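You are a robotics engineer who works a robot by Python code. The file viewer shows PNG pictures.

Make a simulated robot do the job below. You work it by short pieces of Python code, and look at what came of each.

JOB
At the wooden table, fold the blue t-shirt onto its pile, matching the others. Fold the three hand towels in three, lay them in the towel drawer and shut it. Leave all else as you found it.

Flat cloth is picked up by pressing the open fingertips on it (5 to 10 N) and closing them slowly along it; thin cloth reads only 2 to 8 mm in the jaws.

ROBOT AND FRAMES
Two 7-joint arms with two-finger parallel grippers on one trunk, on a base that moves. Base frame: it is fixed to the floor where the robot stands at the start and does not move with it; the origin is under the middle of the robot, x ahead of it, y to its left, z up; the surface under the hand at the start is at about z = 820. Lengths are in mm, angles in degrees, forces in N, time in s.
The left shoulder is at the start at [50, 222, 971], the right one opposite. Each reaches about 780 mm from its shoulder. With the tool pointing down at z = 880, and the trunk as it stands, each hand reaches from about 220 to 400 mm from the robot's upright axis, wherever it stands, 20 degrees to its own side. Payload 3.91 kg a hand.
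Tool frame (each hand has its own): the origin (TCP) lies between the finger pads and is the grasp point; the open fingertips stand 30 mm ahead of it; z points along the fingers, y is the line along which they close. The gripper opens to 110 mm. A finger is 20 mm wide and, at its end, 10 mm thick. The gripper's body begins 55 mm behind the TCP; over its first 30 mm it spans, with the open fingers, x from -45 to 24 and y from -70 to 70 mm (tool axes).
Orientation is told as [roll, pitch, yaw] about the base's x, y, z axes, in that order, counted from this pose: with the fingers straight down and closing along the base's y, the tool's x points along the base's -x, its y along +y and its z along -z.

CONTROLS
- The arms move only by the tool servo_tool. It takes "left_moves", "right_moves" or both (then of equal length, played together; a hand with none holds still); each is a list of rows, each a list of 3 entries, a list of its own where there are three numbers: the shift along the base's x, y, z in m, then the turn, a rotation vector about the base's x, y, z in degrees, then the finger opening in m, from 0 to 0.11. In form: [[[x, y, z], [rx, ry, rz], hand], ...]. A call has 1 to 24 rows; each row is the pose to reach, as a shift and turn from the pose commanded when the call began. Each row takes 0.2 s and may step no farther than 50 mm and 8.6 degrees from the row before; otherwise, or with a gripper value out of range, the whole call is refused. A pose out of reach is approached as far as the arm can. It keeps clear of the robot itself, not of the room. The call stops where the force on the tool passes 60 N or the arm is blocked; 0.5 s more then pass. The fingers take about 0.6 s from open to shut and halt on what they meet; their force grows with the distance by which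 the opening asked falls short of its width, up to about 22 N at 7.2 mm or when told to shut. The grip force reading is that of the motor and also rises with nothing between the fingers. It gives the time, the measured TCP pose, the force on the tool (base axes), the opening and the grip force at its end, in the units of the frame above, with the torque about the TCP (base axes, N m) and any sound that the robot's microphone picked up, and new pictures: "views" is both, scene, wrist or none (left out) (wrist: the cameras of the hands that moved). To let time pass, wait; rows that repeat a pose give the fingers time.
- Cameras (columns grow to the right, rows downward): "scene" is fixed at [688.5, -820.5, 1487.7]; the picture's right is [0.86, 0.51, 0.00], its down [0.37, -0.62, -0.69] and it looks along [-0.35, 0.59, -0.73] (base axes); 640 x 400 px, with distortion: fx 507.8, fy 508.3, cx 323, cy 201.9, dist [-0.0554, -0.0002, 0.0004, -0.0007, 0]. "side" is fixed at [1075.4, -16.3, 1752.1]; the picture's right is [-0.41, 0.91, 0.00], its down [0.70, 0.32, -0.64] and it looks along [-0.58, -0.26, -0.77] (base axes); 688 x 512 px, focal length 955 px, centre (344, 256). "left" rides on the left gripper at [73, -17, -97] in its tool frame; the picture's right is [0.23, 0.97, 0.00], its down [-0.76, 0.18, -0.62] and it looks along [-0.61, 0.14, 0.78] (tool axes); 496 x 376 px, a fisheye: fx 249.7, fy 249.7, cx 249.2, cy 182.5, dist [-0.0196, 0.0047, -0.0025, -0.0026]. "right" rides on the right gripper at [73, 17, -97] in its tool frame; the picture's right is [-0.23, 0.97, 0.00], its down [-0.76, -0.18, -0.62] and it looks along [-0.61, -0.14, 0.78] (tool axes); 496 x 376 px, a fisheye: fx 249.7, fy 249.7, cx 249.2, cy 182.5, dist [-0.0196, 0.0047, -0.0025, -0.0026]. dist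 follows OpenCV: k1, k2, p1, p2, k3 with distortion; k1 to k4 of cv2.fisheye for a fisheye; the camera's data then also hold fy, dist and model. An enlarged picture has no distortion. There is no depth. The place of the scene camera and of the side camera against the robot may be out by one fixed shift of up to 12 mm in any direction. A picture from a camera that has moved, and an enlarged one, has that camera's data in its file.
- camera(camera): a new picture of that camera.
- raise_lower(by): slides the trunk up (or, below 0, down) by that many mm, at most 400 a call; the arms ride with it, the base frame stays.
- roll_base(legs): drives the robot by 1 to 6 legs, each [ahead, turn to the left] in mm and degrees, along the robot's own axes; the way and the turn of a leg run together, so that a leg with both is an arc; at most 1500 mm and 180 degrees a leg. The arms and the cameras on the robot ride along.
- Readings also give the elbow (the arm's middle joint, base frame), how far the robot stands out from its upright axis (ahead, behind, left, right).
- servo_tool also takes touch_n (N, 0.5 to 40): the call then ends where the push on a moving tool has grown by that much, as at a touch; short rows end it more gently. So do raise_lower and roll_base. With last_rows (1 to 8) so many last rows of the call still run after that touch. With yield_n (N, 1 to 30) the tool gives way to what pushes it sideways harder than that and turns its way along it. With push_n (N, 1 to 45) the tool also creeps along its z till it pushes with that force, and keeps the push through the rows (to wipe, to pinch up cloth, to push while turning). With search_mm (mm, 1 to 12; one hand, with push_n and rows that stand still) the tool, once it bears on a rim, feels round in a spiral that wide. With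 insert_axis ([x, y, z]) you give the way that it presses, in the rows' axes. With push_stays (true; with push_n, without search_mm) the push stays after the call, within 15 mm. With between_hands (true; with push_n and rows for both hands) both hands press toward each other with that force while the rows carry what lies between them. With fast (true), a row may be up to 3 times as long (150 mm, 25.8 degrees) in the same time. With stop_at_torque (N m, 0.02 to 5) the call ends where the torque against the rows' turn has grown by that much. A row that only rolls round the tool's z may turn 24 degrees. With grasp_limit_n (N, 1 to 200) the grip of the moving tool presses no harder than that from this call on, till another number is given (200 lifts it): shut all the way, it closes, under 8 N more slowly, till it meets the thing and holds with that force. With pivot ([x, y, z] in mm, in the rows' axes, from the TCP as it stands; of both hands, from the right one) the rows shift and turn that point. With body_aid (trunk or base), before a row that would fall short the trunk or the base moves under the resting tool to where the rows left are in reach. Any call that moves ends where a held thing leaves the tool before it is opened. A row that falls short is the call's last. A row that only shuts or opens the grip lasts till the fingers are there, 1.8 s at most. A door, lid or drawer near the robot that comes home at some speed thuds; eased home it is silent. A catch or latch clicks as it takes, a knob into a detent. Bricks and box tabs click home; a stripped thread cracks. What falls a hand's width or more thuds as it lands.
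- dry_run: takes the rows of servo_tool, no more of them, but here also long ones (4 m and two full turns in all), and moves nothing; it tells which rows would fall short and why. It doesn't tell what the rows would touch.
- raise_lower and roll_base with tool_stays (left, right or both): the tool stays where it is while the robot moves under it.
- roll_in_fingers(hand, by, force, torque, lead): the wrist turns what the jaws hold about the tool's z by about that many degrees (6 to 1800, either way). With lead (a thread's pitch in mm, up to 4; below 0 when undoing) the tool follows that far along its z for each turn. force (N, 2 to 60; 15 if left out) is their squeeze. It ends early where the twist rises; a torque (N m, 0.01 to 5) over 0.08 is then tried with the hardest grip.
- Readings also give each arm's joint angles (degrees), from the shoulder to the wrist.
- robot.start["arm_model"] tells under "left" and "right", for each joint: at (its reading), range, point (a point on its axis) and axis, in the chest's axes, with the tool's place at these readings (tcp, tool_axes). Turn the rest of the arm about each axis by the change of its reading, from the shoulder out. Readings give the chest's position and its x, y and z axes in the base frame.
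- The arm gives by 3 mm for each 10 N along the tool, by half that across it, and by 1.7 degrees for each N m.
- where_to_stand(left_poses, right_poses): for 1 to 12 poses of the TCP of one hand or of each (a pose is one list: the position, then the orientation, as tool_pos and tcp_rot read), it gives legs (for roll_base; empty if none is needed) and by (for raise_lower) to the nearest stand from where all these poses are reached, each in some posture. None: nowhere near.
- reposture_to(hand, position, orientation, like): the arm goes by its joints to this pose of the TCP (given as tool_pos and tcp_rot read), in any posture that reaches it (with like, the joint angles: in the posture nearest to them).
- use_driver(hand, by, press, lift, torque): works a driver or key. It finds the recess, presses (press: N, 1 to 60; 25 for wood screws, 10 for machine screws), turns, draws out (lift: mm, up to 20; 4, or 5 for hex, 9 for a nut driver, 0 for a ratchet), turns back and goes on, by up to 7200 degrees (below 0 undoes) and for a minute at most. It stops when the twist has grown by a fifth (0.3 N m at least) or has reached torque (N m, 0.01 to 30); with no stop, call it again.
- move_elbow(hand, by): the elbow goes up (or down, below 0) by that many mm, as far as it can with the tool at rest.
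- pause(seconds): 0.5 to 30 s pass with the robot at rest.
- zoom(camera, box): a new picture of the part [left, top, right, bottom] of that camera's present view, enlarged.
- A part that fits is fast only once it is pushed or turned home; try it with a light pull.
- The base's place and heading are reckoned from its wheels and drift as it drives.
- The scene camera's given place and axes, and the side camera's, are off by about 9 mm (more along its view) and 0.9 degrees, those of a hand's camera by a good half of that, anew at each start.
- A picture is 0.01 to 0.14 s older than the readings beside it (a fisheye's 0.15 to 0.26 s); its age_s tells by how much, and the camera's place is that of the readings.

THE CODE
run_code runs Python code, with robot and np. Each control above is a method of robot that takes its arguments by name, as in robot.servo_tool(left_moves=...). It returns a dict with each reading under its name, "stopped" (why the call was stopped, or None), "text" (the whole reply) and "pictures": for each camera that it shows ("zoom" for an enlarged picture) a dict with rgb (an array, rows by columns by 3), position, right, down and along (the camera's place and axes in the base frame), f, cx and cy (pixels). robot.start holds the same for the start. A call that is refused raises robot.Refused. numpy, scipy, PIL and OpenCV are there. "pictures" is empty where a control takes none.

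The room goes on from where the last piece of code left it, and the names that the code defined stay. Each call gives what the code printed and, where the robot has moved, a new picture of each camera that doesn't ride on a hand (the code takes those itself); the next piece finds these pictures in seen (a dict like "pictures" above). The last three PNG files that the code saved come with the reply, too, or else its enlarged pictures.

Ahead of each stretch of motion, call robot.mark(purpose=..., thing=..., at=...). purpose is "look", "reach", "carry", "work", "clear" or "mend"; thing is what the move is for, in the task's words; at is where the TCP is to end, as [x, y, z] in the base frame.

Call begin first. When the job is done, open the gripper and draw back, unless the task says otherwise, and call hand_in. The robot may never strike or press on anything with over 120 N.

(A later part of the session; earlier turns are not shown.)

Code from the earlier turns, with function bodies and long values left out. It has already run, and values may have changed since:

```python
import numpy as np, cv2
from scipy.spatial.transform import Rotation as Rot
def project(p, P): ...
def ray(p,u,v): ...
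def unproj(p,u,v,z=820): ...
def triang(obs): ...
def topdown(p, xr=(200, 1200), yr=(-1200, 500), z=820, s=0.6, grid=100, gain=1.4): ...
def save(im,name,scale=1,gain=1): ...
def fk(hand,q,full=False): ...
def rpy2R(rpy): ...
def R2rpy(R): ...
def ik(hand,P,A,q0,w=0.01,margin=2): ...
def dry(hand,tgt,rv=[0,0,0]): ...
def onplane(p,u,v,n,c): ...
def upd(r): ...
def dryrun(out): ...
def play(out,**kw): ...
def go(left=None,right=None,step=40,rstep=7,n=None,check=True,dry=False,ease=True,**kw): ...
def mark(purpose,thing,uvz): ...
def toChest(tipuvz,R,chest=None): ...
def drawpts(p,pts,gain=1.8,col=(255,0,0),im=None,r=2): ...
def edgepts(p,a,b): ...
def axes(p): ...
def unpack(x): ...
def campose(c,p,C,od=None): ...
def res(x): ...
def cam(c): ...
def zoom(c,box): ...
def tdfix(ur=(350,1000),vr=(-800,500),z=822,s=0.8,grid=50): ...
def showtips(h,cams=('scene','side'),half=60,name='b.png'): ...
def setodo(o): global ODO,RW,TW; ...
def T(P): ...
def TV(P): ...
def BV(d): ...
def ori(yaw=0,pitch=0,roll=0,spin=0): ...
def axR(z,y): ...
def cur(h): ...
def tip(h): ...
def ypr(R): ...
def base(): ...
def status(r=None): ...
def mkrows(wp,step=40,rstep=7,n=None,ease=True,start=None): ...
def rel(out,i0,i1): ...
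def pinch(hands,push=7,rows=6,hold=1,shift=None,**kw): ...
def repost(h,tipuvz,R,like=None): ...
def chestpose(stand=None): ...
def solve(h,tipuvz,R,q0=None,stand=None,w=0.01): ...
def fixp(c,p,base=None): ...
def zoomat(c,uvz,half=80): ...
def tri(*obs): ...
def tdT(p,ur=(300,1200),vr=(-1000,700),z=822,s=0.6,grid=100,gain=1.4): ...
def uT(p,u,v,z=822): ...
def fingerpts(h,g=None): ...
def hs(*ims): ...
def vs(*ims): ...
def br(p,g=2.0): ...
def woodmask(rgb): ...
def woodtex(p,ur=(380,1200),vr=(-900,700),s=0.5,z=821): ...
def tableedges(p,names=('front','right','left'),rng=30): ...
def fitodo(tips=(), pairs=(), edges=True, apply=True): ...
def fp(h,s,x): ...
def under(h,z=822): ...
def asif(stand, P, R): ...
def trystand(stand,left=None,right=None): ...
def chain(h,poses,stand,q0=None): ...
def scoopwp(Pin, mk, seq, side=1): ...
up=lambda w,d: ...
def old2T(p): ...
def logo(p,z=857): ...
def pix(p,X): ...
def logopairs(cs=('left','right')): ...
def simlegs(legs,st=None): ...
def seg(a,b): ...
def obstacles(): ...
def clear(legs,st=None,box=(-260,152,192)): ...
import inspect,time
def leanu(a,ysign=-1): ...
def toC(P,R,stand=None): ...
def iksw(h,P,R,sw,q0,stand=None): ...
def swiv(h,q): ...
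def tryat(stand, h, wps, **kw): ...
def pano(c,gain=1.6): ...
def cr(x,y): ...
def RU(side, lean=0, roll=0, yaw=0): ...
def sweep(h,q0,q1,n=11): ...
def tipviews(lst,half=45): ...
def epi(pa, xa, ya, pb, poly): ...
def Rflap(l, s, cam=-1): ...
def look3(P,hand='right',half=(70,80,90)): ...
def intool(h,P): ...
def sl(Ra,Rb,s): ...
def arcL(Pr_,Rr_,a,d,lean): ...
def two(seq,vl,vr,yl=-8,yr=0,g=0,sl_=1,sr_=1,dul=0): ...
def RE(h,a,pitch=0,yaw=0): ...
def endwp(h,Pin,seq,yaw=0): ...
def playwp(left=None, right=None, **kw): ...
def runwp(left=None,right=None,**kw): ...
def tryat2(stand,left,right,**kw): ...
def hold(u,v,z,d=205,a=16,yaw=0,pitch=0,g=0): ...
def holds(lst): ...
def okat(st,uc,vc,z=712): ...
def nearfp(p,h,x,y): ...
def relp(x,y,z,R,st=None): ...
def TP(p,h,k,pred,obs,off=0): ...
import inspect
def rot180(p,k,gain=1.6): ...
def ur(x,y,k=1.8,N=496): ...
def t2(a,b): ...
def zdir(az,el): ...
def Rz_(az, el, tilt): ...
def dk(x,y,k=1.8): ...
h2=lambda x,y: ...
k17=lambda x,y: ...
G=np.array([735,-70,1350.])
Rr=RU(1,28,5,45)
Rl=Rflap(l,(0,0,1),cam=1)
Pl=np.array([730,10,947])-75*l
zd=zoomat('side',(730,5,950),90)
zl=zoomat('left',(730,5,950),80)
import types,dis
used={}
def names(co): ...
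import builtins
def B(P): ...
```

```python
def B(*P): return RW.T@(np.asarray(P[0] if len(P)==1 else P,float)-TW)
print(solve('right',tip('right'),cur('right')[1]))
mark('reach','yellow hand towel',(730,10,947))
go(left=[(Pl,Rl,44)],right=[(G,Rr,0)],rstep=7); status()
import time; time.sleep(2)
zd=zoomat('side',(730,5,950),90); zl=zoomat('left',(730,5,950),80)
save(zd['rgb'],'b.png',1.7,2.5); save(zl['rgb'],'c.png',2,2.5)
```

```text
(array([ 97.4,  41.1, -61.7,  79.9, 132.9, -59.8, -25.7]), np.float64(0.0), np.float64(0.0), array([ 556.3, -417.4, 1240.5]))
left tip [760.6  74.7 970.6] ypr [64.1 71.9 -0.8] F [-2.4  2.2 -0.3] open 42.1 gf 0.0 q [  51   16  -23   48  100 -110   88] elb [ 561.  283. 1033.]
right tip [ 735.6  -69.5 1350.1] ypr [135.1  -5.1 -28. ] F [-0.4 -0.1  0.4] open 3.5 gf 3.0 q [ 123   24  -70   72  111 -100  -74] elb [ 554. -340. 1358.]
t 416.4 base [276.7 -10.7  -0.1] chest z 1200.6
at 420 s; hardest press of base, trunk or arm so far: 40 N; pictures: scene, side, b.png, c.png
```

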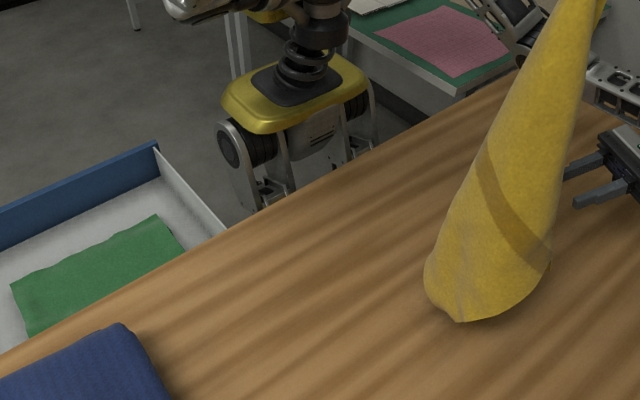

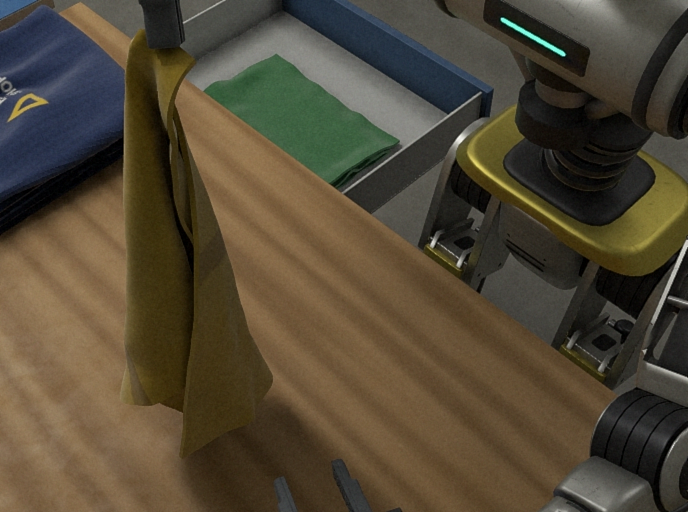

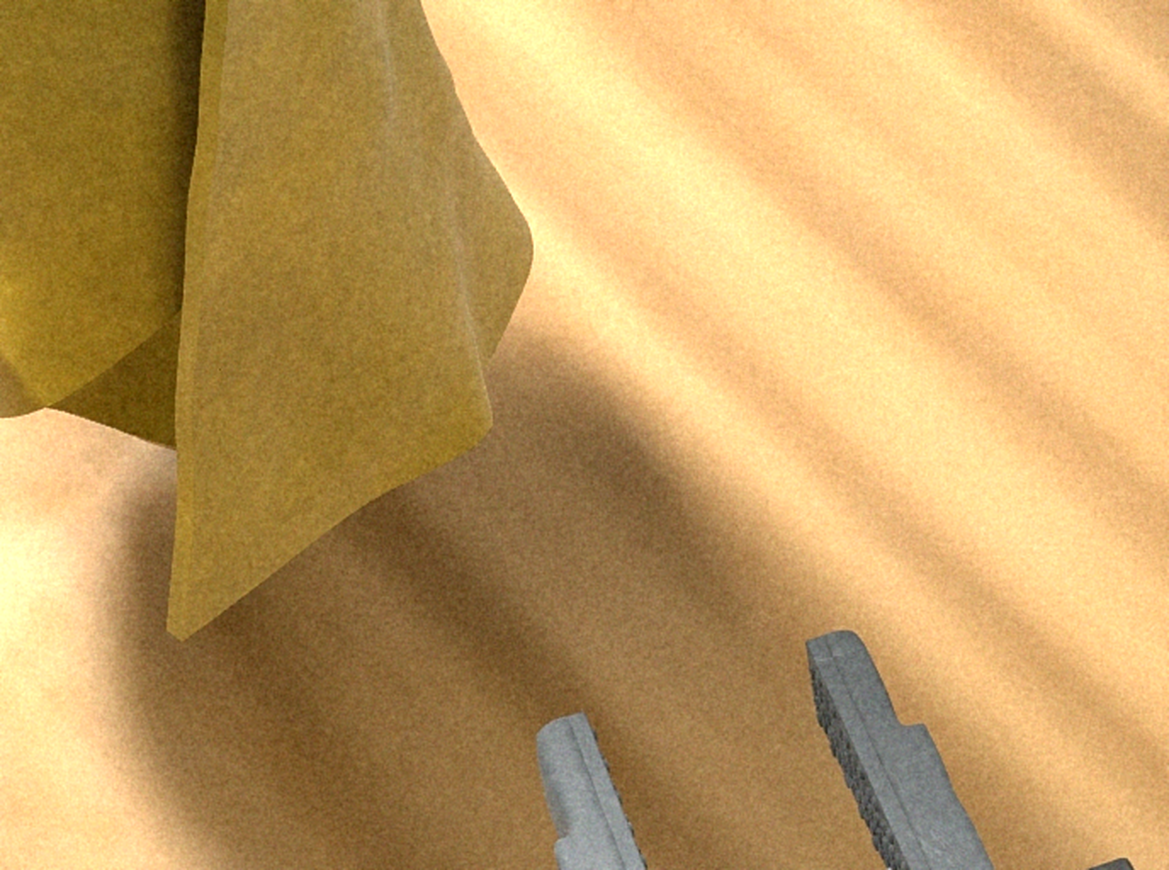

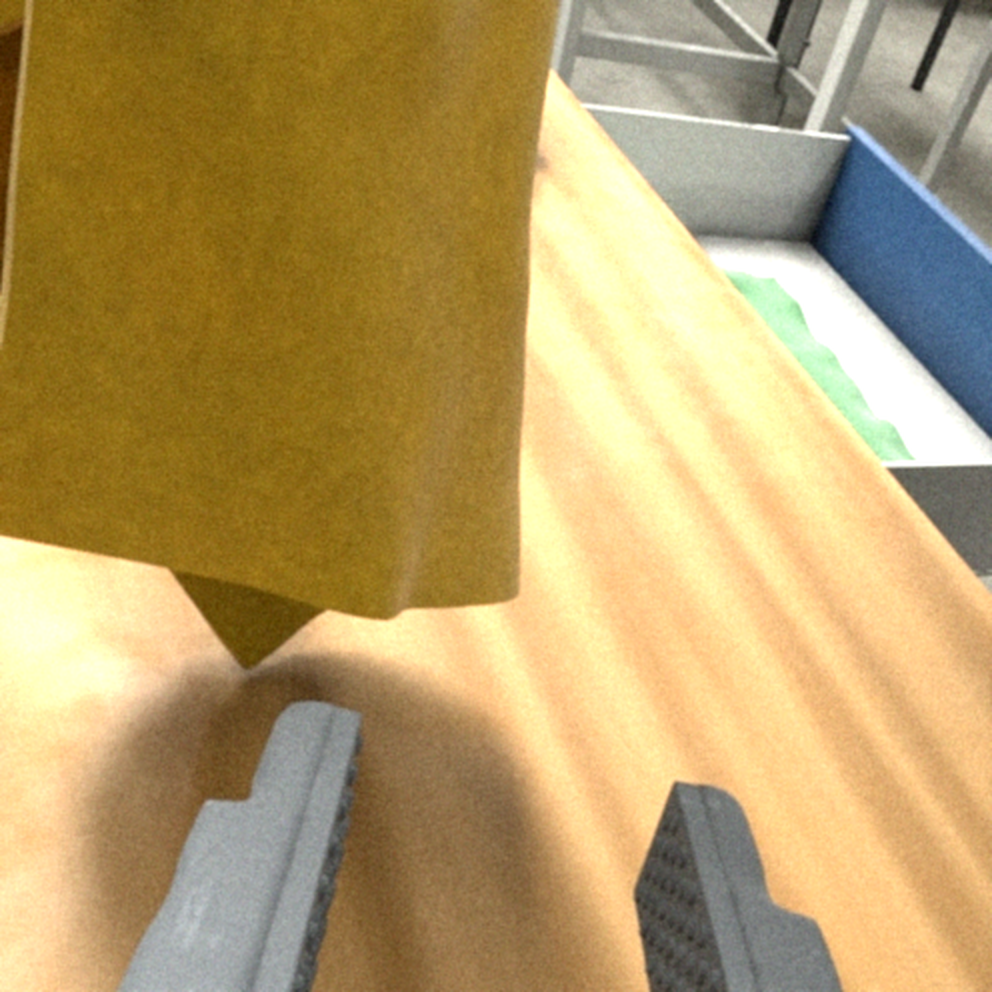

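```python
zd=zoomat('side',(780,-30,950),90); zl=zoomat('left',(780,-30,960),90); sd=cam('side')
save(sd['rgb'],'a.png',1.6,2.0);save(zd['rgb'],'b.png',1.7,2.5); save(zl['rgb'],'c.png',2,2.5)
```

```text
at 420 s; hardest press of base, trunk or arm so far: 40 N; pictures: a.png, b.png, c.png
```

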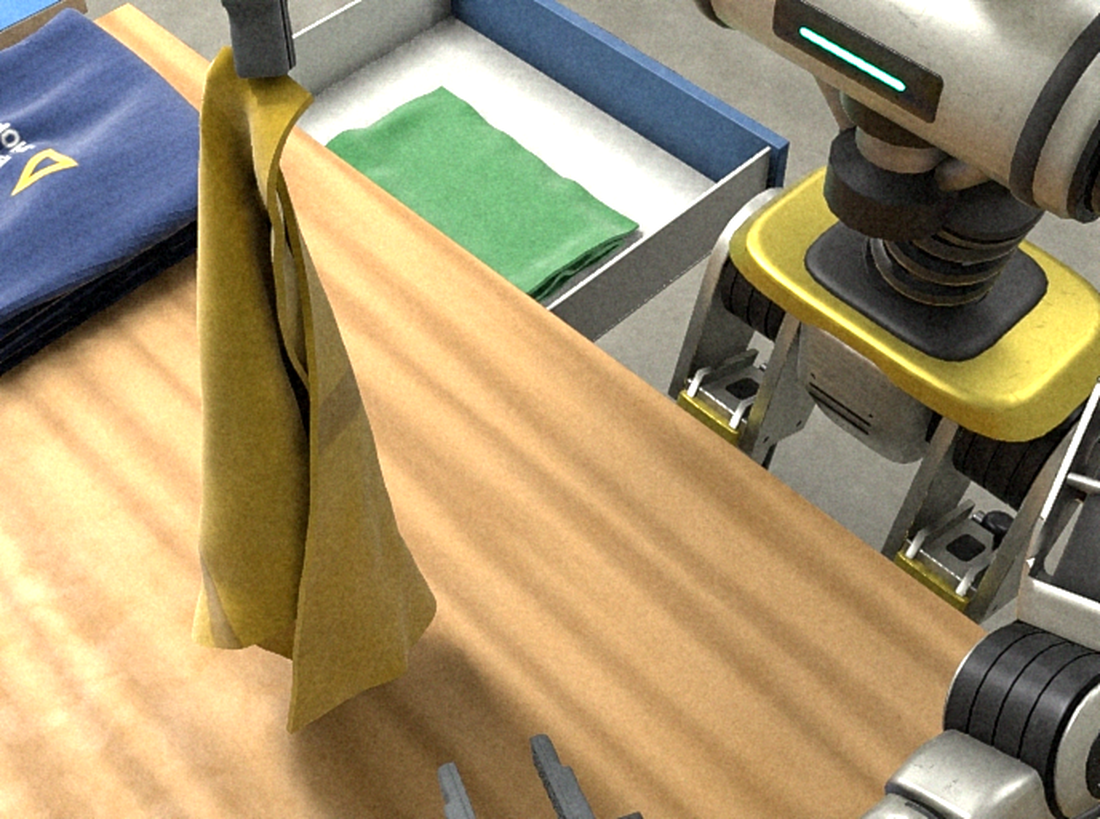

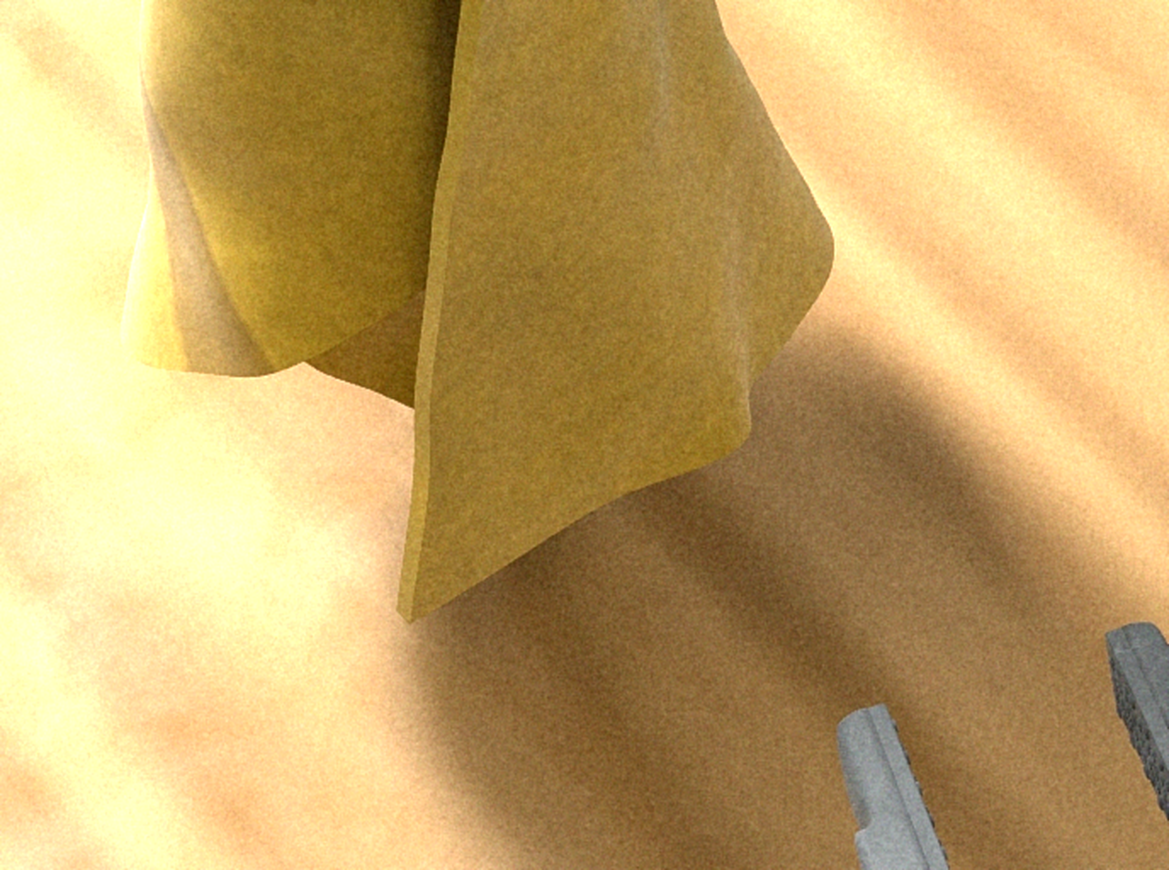

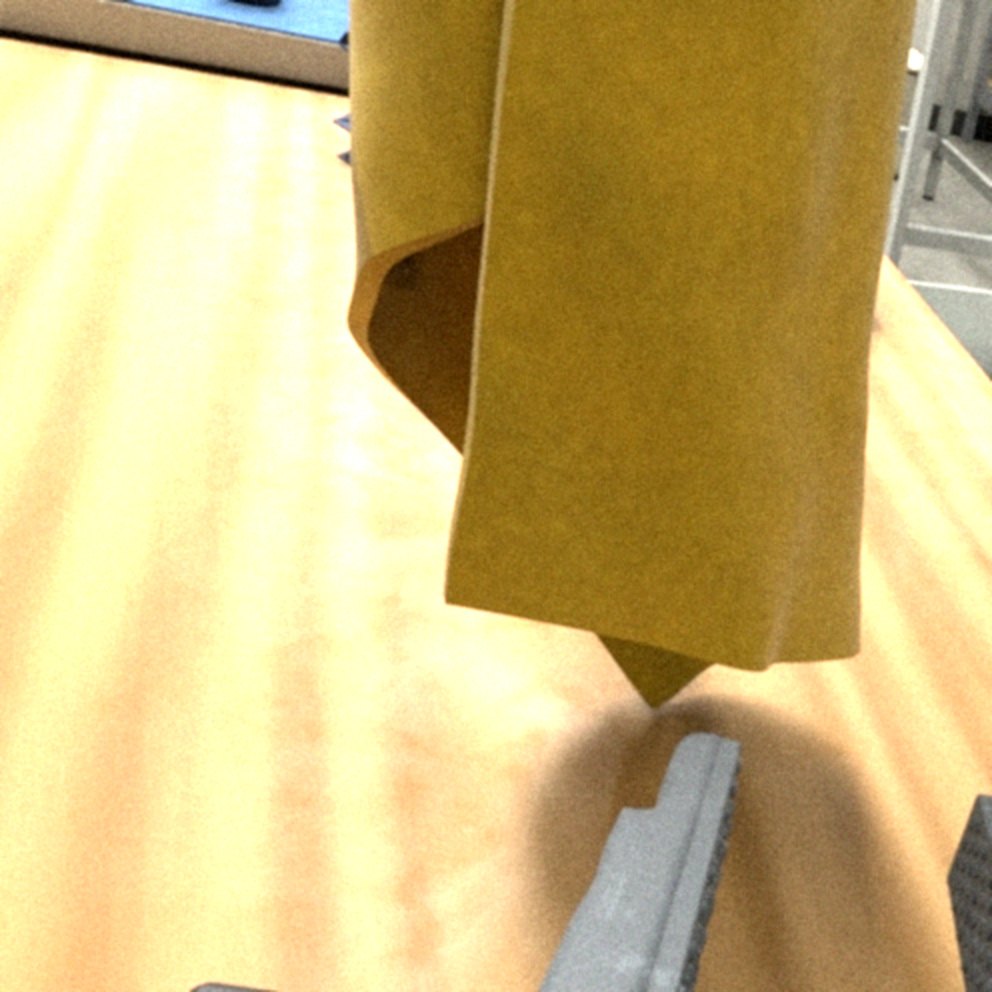

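```python
Bc,e=tri((zd,)+k17(410,622),(zl,)+h2(447,603)); print(Bc,e,Bc-tip('right'))
bs=[k17(*p) for p in [(410,622),(520,555),(620,497),(730,457),(750,435),(752,380),(832,265)]]
for p in [(520,618),(597,633),(715,662)]: print(epi(zl,*h2(*p),zd,bs))
for yaw in (95,105):
  Rr2=RU(1,28,5,yaw)
  rel=Rot.from_euler('z',yaw-45,degrees=True).apply(Bc-tip('right')); print(rel)
  G2=np.array([735,15,0])-rel; G2[2]=1350
  print(G2,solve('right',G2,Rr2))
```

```text
[823.3 -34.  939.7] [0.7 0.7] [  87.7   35.5 -410.4]
(array([806.4, -33.5, 935.2]), np.float64(0.1))
(array([787. , -33.1, 929.7]), np.float64(0.1))
(array([754.3, -28.7, 920.8]), np.float64(0.2))
[  29.2   90.  -410.4]
[ 705.8  -75.  1350. ] (array([ 120.3,   19.5,  -68.6,   56.1,  126.2, -113. , -123.7]), np.float64(0.0), np.float64(0.0), array([ 567.9, -316.7, 1351.6]))
[  13.1   93.7 -410.4]
[ 721.9  -78.7 1350. ] (array([ 130.8,   14. ,  -98.2,   41.7,  147.3, -113. , -147.8]), np.float64(0.0), np.float64(0.0), array([ 548.2, -287.6, 1390.2]))
at 420 s; hardest press of base, trunk or arm so far: 40 N; pictures: none, as the robot has not moved
```

```python
G2=np.array([715,-85,1350.]); Rr2=RU(1,30,5,103)
print(solve('right',G2,Rr2))
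mark('carry','yellow hand towel',G2)
go(right=[(G2,Rr2,0)],rstep=6); status()
time.sleep(2.5)
zd=zoomat('side',(735,5,950),90); zl=zoomat('left',(735,5,960),90)
save(zd['rgb'],'b.png',1.7,2.5); save(zl['rgb'],'c.png',2,2.5)
```

```text
(array([ 125.3,   18.7,  -83. ,   48.2,  137.7, -113. , -139.2]), np.float64(0.0), np.float64(0.0), array([ 557.8, -311.1, 1369.4]))
Traceback (most recent call last):
  File "code223", line 4, in <module>
    go(right=[(G2,Rr2,0)],rstep=6); status()
    ~~^^^^^^^^^^^^^^^^^^^^^^^^^^^^
TypeError: 'numpy.ndarray' object is not callable
at 420 s; hardest press of base, trunk or arm so far: 40 N; pictures: none, as the robot has not moved
```

```python
print({n:u for n,u in used.items() if isinstance(globals().get(n),np.ndarray)})
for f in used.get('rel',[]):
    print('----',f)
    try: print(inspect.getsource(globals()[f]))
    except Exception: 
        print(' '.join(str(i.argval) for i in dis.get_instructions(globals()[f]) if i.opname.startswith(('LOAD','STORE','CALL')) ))
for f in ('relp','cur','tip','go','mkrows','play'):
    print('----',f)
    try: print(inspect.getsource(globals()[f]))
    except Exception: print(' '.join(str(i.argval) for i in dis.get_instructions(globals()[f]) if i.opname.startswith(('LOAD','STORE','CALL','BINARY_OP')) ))
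```

```text
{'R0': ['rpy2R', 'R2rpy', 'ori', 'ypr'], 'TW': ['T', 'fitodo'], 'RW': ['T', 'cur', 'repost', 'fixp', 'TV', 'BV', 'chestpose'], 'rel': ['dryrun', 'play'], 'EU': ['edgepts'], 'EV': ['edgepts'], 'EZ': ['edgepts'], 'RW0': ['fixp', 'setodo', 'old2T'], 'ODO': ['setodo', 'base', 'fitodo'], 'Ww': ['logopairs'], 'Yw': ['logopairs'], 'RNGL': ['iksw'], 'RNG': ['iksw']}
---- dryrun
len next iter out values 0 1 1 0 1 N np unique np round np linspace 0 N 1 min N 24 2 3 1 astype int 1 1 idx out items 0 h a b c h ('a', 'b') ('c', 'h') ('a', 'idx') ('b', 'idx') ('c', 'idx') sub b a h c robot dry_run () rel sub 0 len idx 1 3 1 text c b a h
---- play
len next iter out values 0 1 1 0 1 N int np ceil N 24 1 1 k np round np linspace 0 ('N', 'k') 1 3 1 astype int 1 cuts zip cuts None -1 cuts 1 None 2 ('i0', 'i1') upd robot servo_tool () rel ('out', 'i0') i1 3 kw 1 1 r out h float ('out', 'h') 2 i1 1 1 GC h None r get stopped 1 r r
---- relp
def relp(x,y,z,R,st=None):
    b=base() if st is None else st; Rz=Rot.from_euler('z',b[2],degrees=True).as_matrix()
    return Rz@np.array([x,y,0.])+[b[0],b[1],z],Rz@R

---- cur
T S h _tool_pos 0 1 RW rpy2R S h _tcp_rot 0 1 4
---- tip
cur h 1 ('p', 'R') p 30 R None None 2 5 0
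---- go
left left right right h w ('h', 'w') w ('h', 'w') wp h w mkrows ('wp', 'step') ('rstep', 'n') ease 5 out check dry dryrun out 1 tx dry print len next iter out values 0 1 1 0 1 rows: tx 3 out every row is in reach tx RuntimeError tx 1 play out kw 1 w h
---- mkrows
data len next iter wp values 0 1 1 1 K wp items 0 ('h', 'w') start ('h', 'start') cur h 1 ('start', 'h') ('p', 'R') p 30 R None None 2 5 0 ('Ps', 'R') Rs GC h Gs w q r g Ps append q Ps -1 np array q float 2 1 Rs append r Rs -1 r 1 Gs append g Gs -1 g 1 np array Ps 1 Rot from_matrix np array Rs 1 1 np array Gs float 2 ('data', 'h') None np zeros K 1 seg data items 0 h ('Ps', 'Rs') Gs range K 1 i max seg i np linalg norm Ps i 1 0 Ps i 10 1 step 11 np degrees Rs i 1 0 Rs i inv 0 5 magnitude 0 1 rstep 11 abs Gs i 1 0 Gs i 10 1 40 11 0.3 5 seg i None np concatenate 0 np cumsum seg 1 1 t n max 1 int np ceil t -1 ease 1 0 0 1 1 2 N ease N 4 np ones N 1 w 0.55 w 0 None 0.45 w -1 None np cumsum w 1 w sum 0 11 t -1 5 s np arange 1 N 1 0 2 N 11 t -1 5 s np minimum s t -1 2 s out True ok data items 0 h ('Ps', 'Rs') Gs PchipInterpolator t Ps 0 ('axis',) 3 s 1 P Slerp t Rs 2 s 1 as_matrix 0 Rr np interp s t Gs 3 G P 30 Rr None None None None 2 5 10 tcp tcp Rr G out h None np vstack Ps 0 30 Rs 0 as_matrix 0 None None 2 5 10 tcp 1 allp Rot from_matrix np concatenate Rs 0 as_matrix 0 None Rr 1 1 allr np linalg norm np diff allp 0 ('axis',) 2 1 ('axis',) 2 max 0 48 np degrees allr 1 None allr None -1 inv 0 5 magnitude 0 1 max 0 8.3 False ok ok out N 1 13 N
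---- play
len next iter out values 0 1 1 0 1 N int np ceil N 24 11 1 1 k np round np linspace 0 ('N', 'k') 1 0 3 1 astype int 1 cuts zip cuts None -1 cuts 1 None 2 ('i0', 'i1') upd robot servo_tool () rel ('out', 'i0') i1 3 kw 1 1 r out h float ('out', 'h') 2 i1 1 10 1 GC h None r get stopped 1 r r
at 420 s; hardest press of base, trunk or arm so far: 40 N; pictures: none, as the robot has not moved
```

```python
def rel(out,i0,i1):
    mv={}
    for h,(tcp,Rs_,Gs_) in out.items():
        p,Rc=cur(h)
        mv[h+'_moves']=[[list(map(float,BV(tcp[i]-p)/1000)),list(map(float,BV(Rot.from_matrix(Rs_[i]@Rc.T).as_rotvec(degrees=True)))),float(Gs_[i])/1000] for i in range(i0,i1)]
    return mv
HELP={k:v for k,v in globals().items() if isinstance(v,types.FunctionType)}
print(sorted(HELP))
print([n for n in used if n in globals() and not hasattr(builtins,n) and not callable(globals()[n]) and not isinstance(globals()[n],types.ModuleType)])
o_=mkrows({'right':[(G2,Rr2,0)]},40,6,None,True); m_=rel(o_,0,len(o_['right'][0])); print(np.round(m_['right_moves'][-1][0],4),np.round(m_['right_moves'][-1][1],1),m_['right_moves'][-1][2]); print(playwp(right=[(G2,Rr2,0)]))
```

```text
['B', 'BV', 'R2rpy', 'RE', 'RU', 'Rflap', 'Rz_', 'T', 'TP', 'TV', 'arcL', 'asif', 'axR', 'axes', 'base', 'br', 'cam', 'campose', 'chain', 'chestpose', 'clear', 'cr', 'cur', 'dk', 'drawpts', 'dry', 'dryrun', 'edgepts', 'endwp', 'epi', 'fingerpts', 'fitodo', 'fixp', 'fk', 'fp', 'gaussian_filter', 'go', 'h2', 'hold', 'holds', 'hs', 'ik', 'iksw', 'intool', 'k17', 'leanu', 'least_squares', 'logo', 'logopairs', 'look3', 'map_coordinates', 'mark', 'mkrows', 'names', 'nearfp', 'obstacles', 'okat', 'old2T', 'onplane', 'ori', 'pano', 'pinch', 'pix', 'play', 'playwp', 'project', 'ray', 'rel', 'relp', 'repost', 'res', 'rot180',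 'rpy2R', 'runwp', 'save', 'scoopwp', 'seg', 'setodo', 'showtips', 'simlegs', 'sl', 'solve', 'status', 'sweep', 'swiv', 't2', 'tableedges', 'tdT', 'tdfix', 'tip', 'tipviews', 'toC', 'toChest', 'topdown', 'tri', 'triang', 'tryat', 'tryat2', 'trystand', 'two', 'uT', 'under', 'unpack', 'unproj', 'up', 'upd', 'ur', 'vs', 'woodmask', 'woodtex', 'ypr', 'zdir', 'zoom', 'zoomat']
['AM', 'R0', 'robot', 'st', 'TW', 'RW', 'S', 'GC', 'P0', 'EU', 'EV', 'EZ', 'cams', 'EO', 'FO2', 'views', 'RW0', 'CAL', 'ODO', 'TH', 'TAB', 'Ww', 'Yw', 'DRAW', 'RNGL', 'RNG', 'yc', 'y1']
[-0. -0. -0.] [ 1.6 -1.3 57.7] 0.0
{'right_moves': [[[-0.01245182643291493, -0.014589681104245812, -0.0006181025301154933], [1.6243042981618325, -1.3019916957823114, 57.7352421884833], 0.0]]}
at 420 s; hardest press of base, trunk or arm so far: 40 N; pictures: none, as the robot has not moved
```

```python
print(m_['right_moves'][-1])
mark('carry','yellow hand towel',G2)
go(right=[(G2,Rr2,0)],rstep=6); status()
time.sleep(2.5)
zd=zoomat('side',(735,5,950),90); zl=zoomat('left',(735,5,960),90)
save(zd['rgb'],'b.png',1.7,2.5); save(zl['rgb'],'c.png',2,2.5)
```

```text
[[-0.012451826432914925, -0.014589681104245798, -0.0006181025301154933], [1.6243042981618352, -1.3019916957823092, 57.7352421884833], 0.0]
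left tip [760.2  75.  970.3] ypr [64.3 71.8 -0.6] F [-2.5  1.7 -0.7] open 42.1 gf 0.0 q [  51   16  -23   48  100 -110   88] elb [ 560.  284. 1033.]
right tip [ 714.6  -85.1 1350.4] ypr [-167.1   -4.9  -29.9] F [-1.6 -0.8 -1. ] open 3.5 gf 2.8 q [ 122   18  -74   49  131 -115 -136] elb [ 566. -309. 1358.]
t 422.6 base [276.7 -10.7  -0.1] chest z 1201.1
at 424 s; hardest press of base, trunk or arm so far: 40 N; pictures: scene, side, b.png, c.png
```

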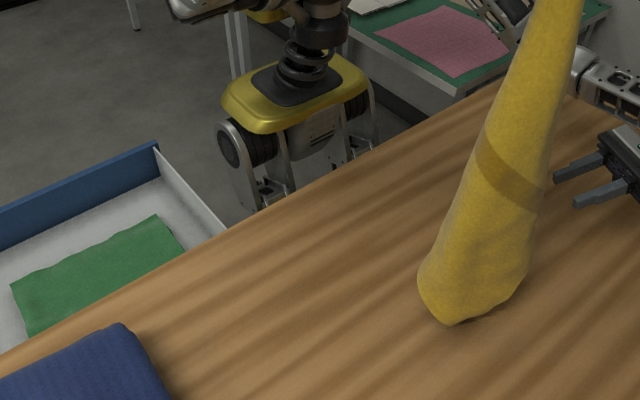

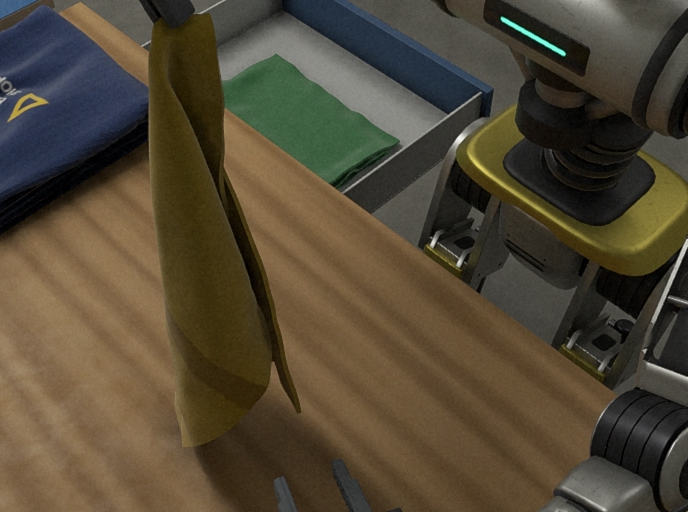

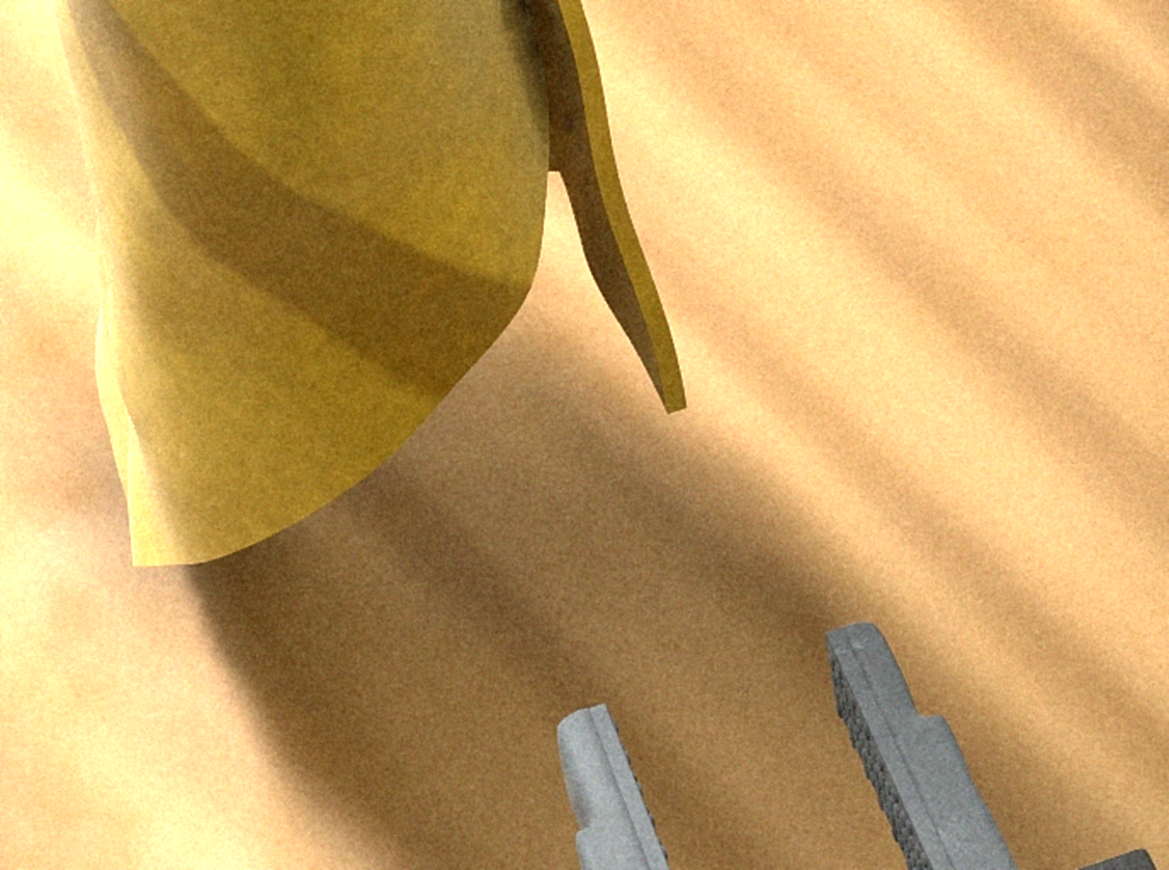

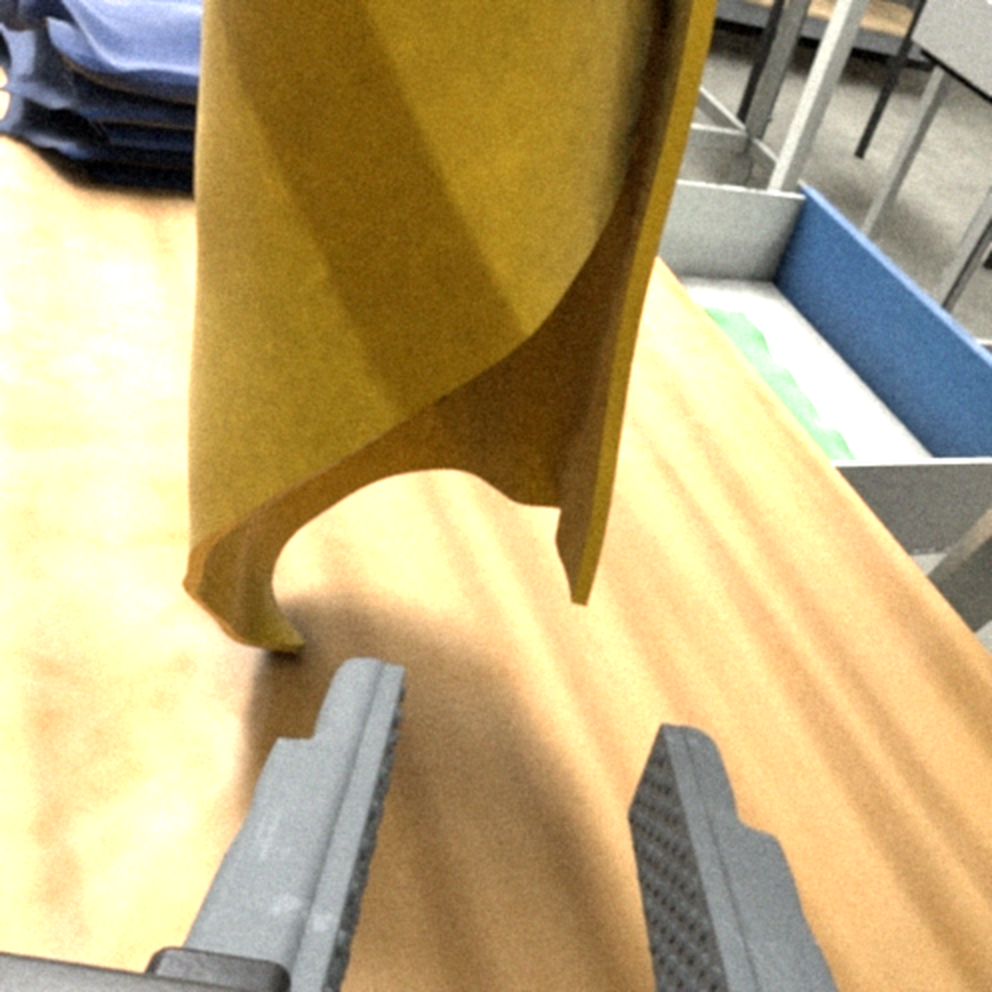

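```python
Bc,e=tri((zd,)+k17(677,410),(zl,)+h2(580,603)); print(Bc,e,intool('left',Bc))
es=[k17(*p) for p in [(677,410),(655,320),(615,210),(595,110),(570,0)]]
for p in [(600,520),(612,420),(635,310),(665,170)]:
    P,e=epi(zl,*h2(*p),zd,es); print(P,e,intool('left',P))
bs=[k17(*p) for p in [(670,410),(630,340),(592,272),(565,175)]]
for p in [(568,570),(558,540)]:
    P,e=epi(zl,*h2(*p),zd,bs); print(P,e,intool('left',P))
```

```text
[713.4   8.7 941.8] [0.4 0.4] [-2.1 14.3 84.8]
[727.2  25.6 979.4] 0.4 [27.   8.9 53. ]
[713.2  -1.6 984. ] 0.0 [40.9 10.  80.6]
[ 723.8   11.1 1012.5] 0.0 [63.   5.7 56.5]
[ 732.7   22.  1037.1] 0.0 [82.1  2.2 35.8]
[711.7  -3.1 942.2] 0.0 [ 1.8 10.9 95.5]
[702.5 -26.5 932.9] 0.0 [  0.8   9.3 122.3]
at 424 s; hardest press of base, trunk or arm so far: 40 N; pictures: none, as the robot has not moved
```

```python
l=zdir(-113,12); Rl=Rflap(l,(0,0,1),cam=1); Eb=np.array([713,4,964.]); Pt=Eb+23*l
print(solve('left',Pt,Rl))
mark('reach','yellow hand towel',Pt)
go(left=[(Eb-30*l,Rl,38),(Pt,Rl,34)],step=28); status()
zl=zoomat('left',Pt,80); zd=zoomat('side',Pt,70)
save(zd['rgb'],'b.png',1.7,2.5); save(zl['rgb'],'c.png',2,2.5)
```

```text
(array([ 35.7,  10.8, -22.4,  69.7, 100.8, -97.8,  98.6]), np.float64(0.0), np.float64(0.0), array([511.8, 258.3, 973.1]))
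left tip [704.3 -17.6 958.9] ypr [68.9 78.1  1.6] F [-2.2  1.3 -0.8] open 33.9 gf 0.1 q [ 37  13 -26  70 104 -95  98] elb [514. 268. 977.]
right tip [ 714.9  -85.2 1350.3] ypr [-167.3   -4.9  -29.9] F [-1.8 -0.8 -0.8] open 3.5 gf 2.9 q [ 122   18  -74   49  131 -115 -136] elb [ 566. -309. 1358.]
t 425.6 base [276.7 -10.7  -0.1] chest z 1200.9
at 426 s; hardest press of base, trunk or arm so far: 40 N; pictures: scene, side, b.png, c.png
```

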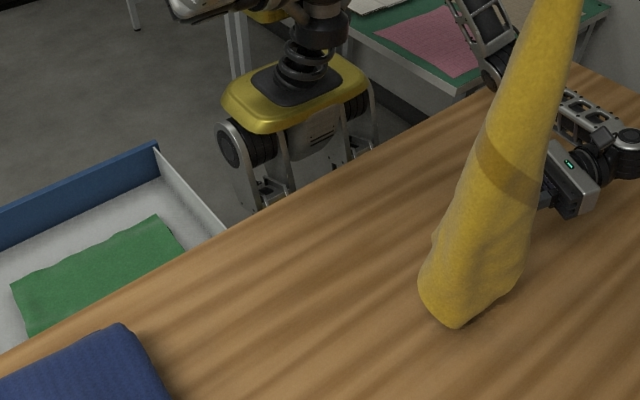

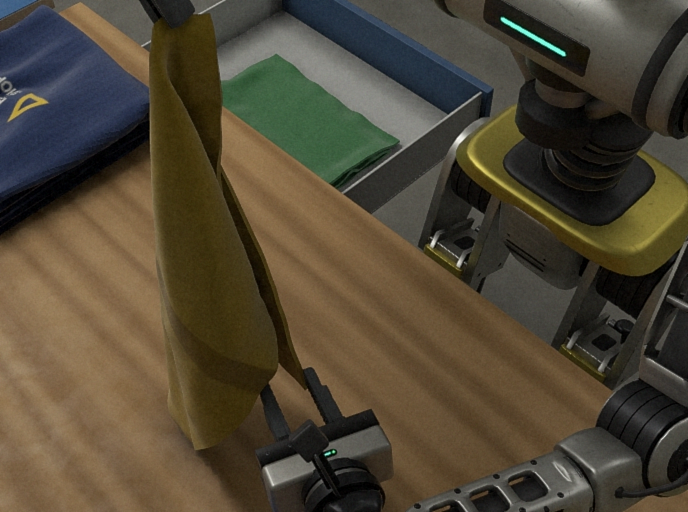

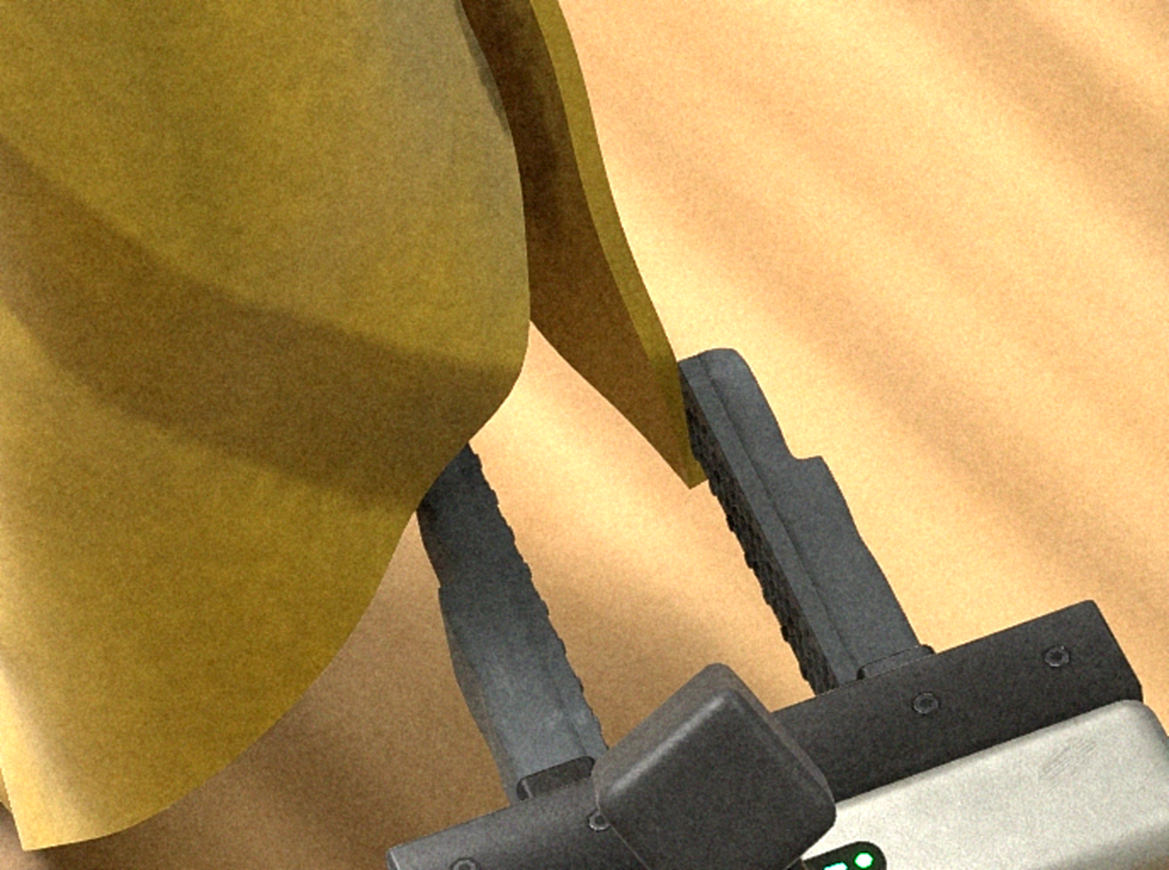

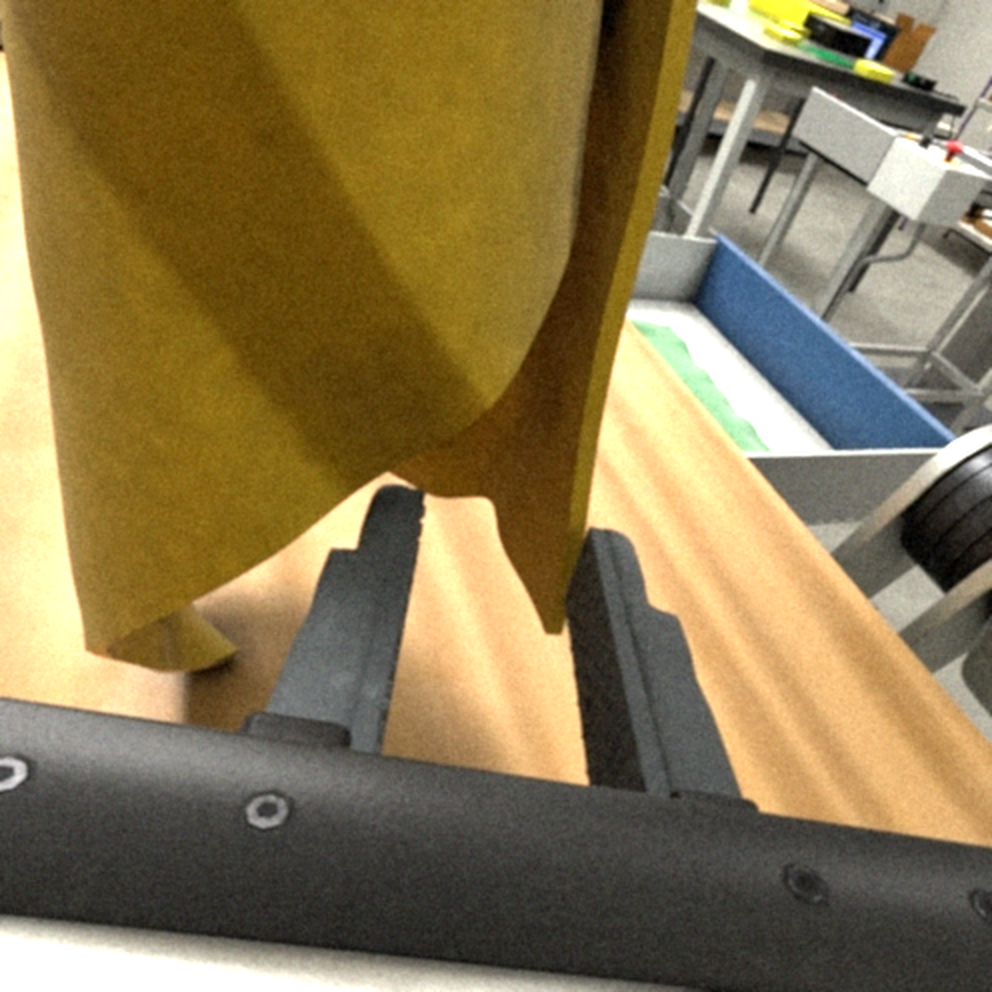

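```python
Bc,e=tri((zd,)+k17(699,485),(zl,)+h2(555,633)); print(Bc,e,intool('left',Bc))
zd2=zoomat('side',Pt,70); zl2=zoomat('left',Pt,80)
save(hs([cr(zd2['rgb'],0,0,688,496),zl2['rgb']]) if False else np.hstack([zd2['rgb'][:496],zl2['rgb']]),'a.png',1.4,2.5)
```

```text
[692.5  -3.7 945.8] [0.2 0.2] [-14.6  16.2  -5.4]
at 426 s; hardest press of base, trunk or arm so far: 40 N; pictures: a.png
```

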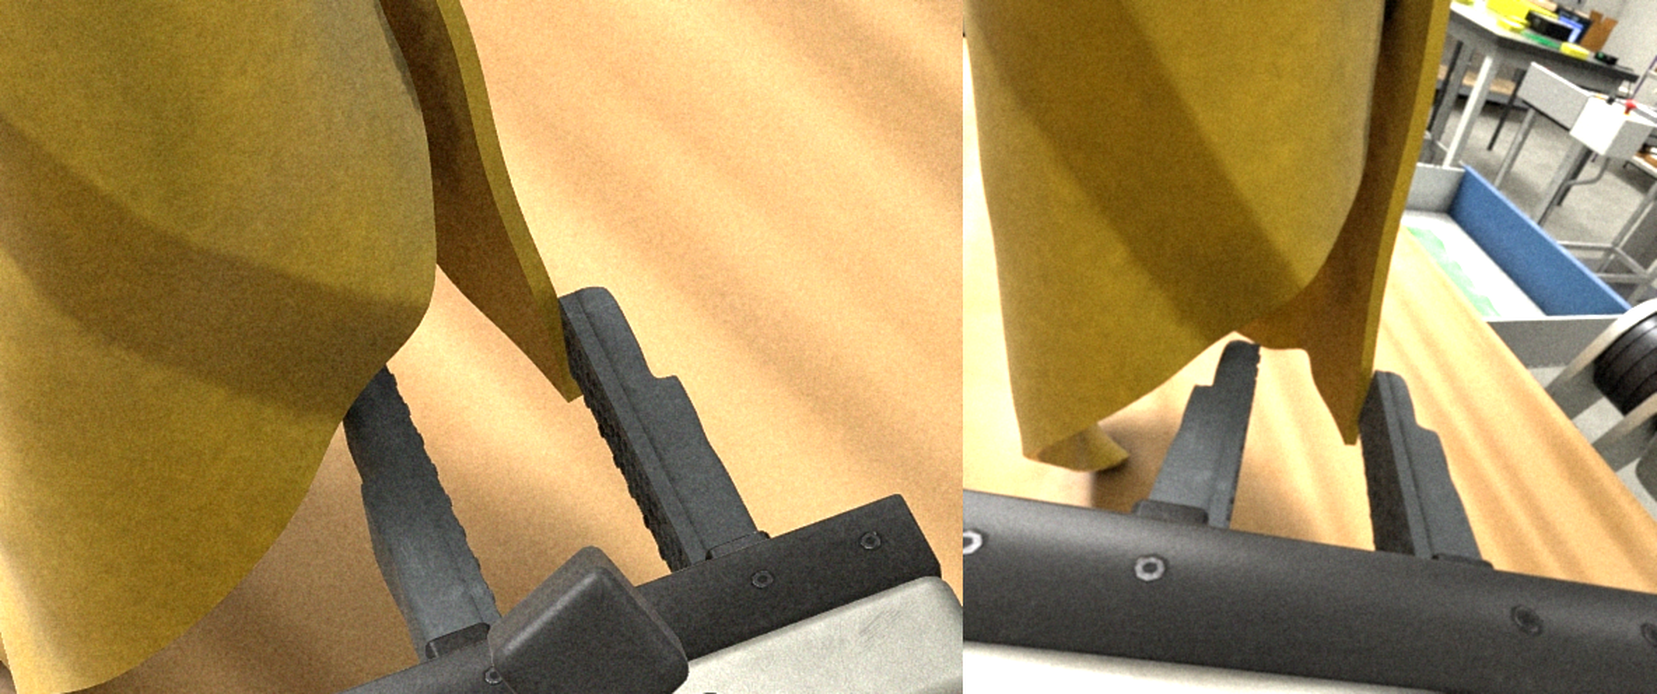

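```python
Pt2=Pt+Rl@np.array([3,15,21])
runwp(left=[(Pt+Rl@np.array(d),Rl,34) for d in [(0,8,0),(1,14,5),(2,15,14),(3,15,21)]]); status()
zl=zoomat('left',Pt2,80); zd=zoomat('side',Pt2,70)
save(zd['rgb'],'b.png',1.7,2.5); save(zl['rgb'],'c.png',2,2.5)
```

```text
left tip [682.2 -29.9 958.3] ypr [66.1 78.3 -0.7] F [-0.7  2.  -0.3] open 33.9 gf 0.1 q [ 33  13 -27  76 104 -93 100] elb [499. 270. 966.]
right tip [ 715.   -85.2 1350.3] ypr [-167.3   -4.9  -29.9] F [-1.8 -0.8 -0.9] open 3.5 gf 3.1 q [ 122   18  -74   49  131 -115 -136] elb [ 566. -309. 1358.]
t 427.7 base [276.7 -10.7  -0.1] chest z 1200.8
at 429 s; hardest press of base, trunk or arm so far: 40 N; pictures: scene, side, b.png, c.png
```

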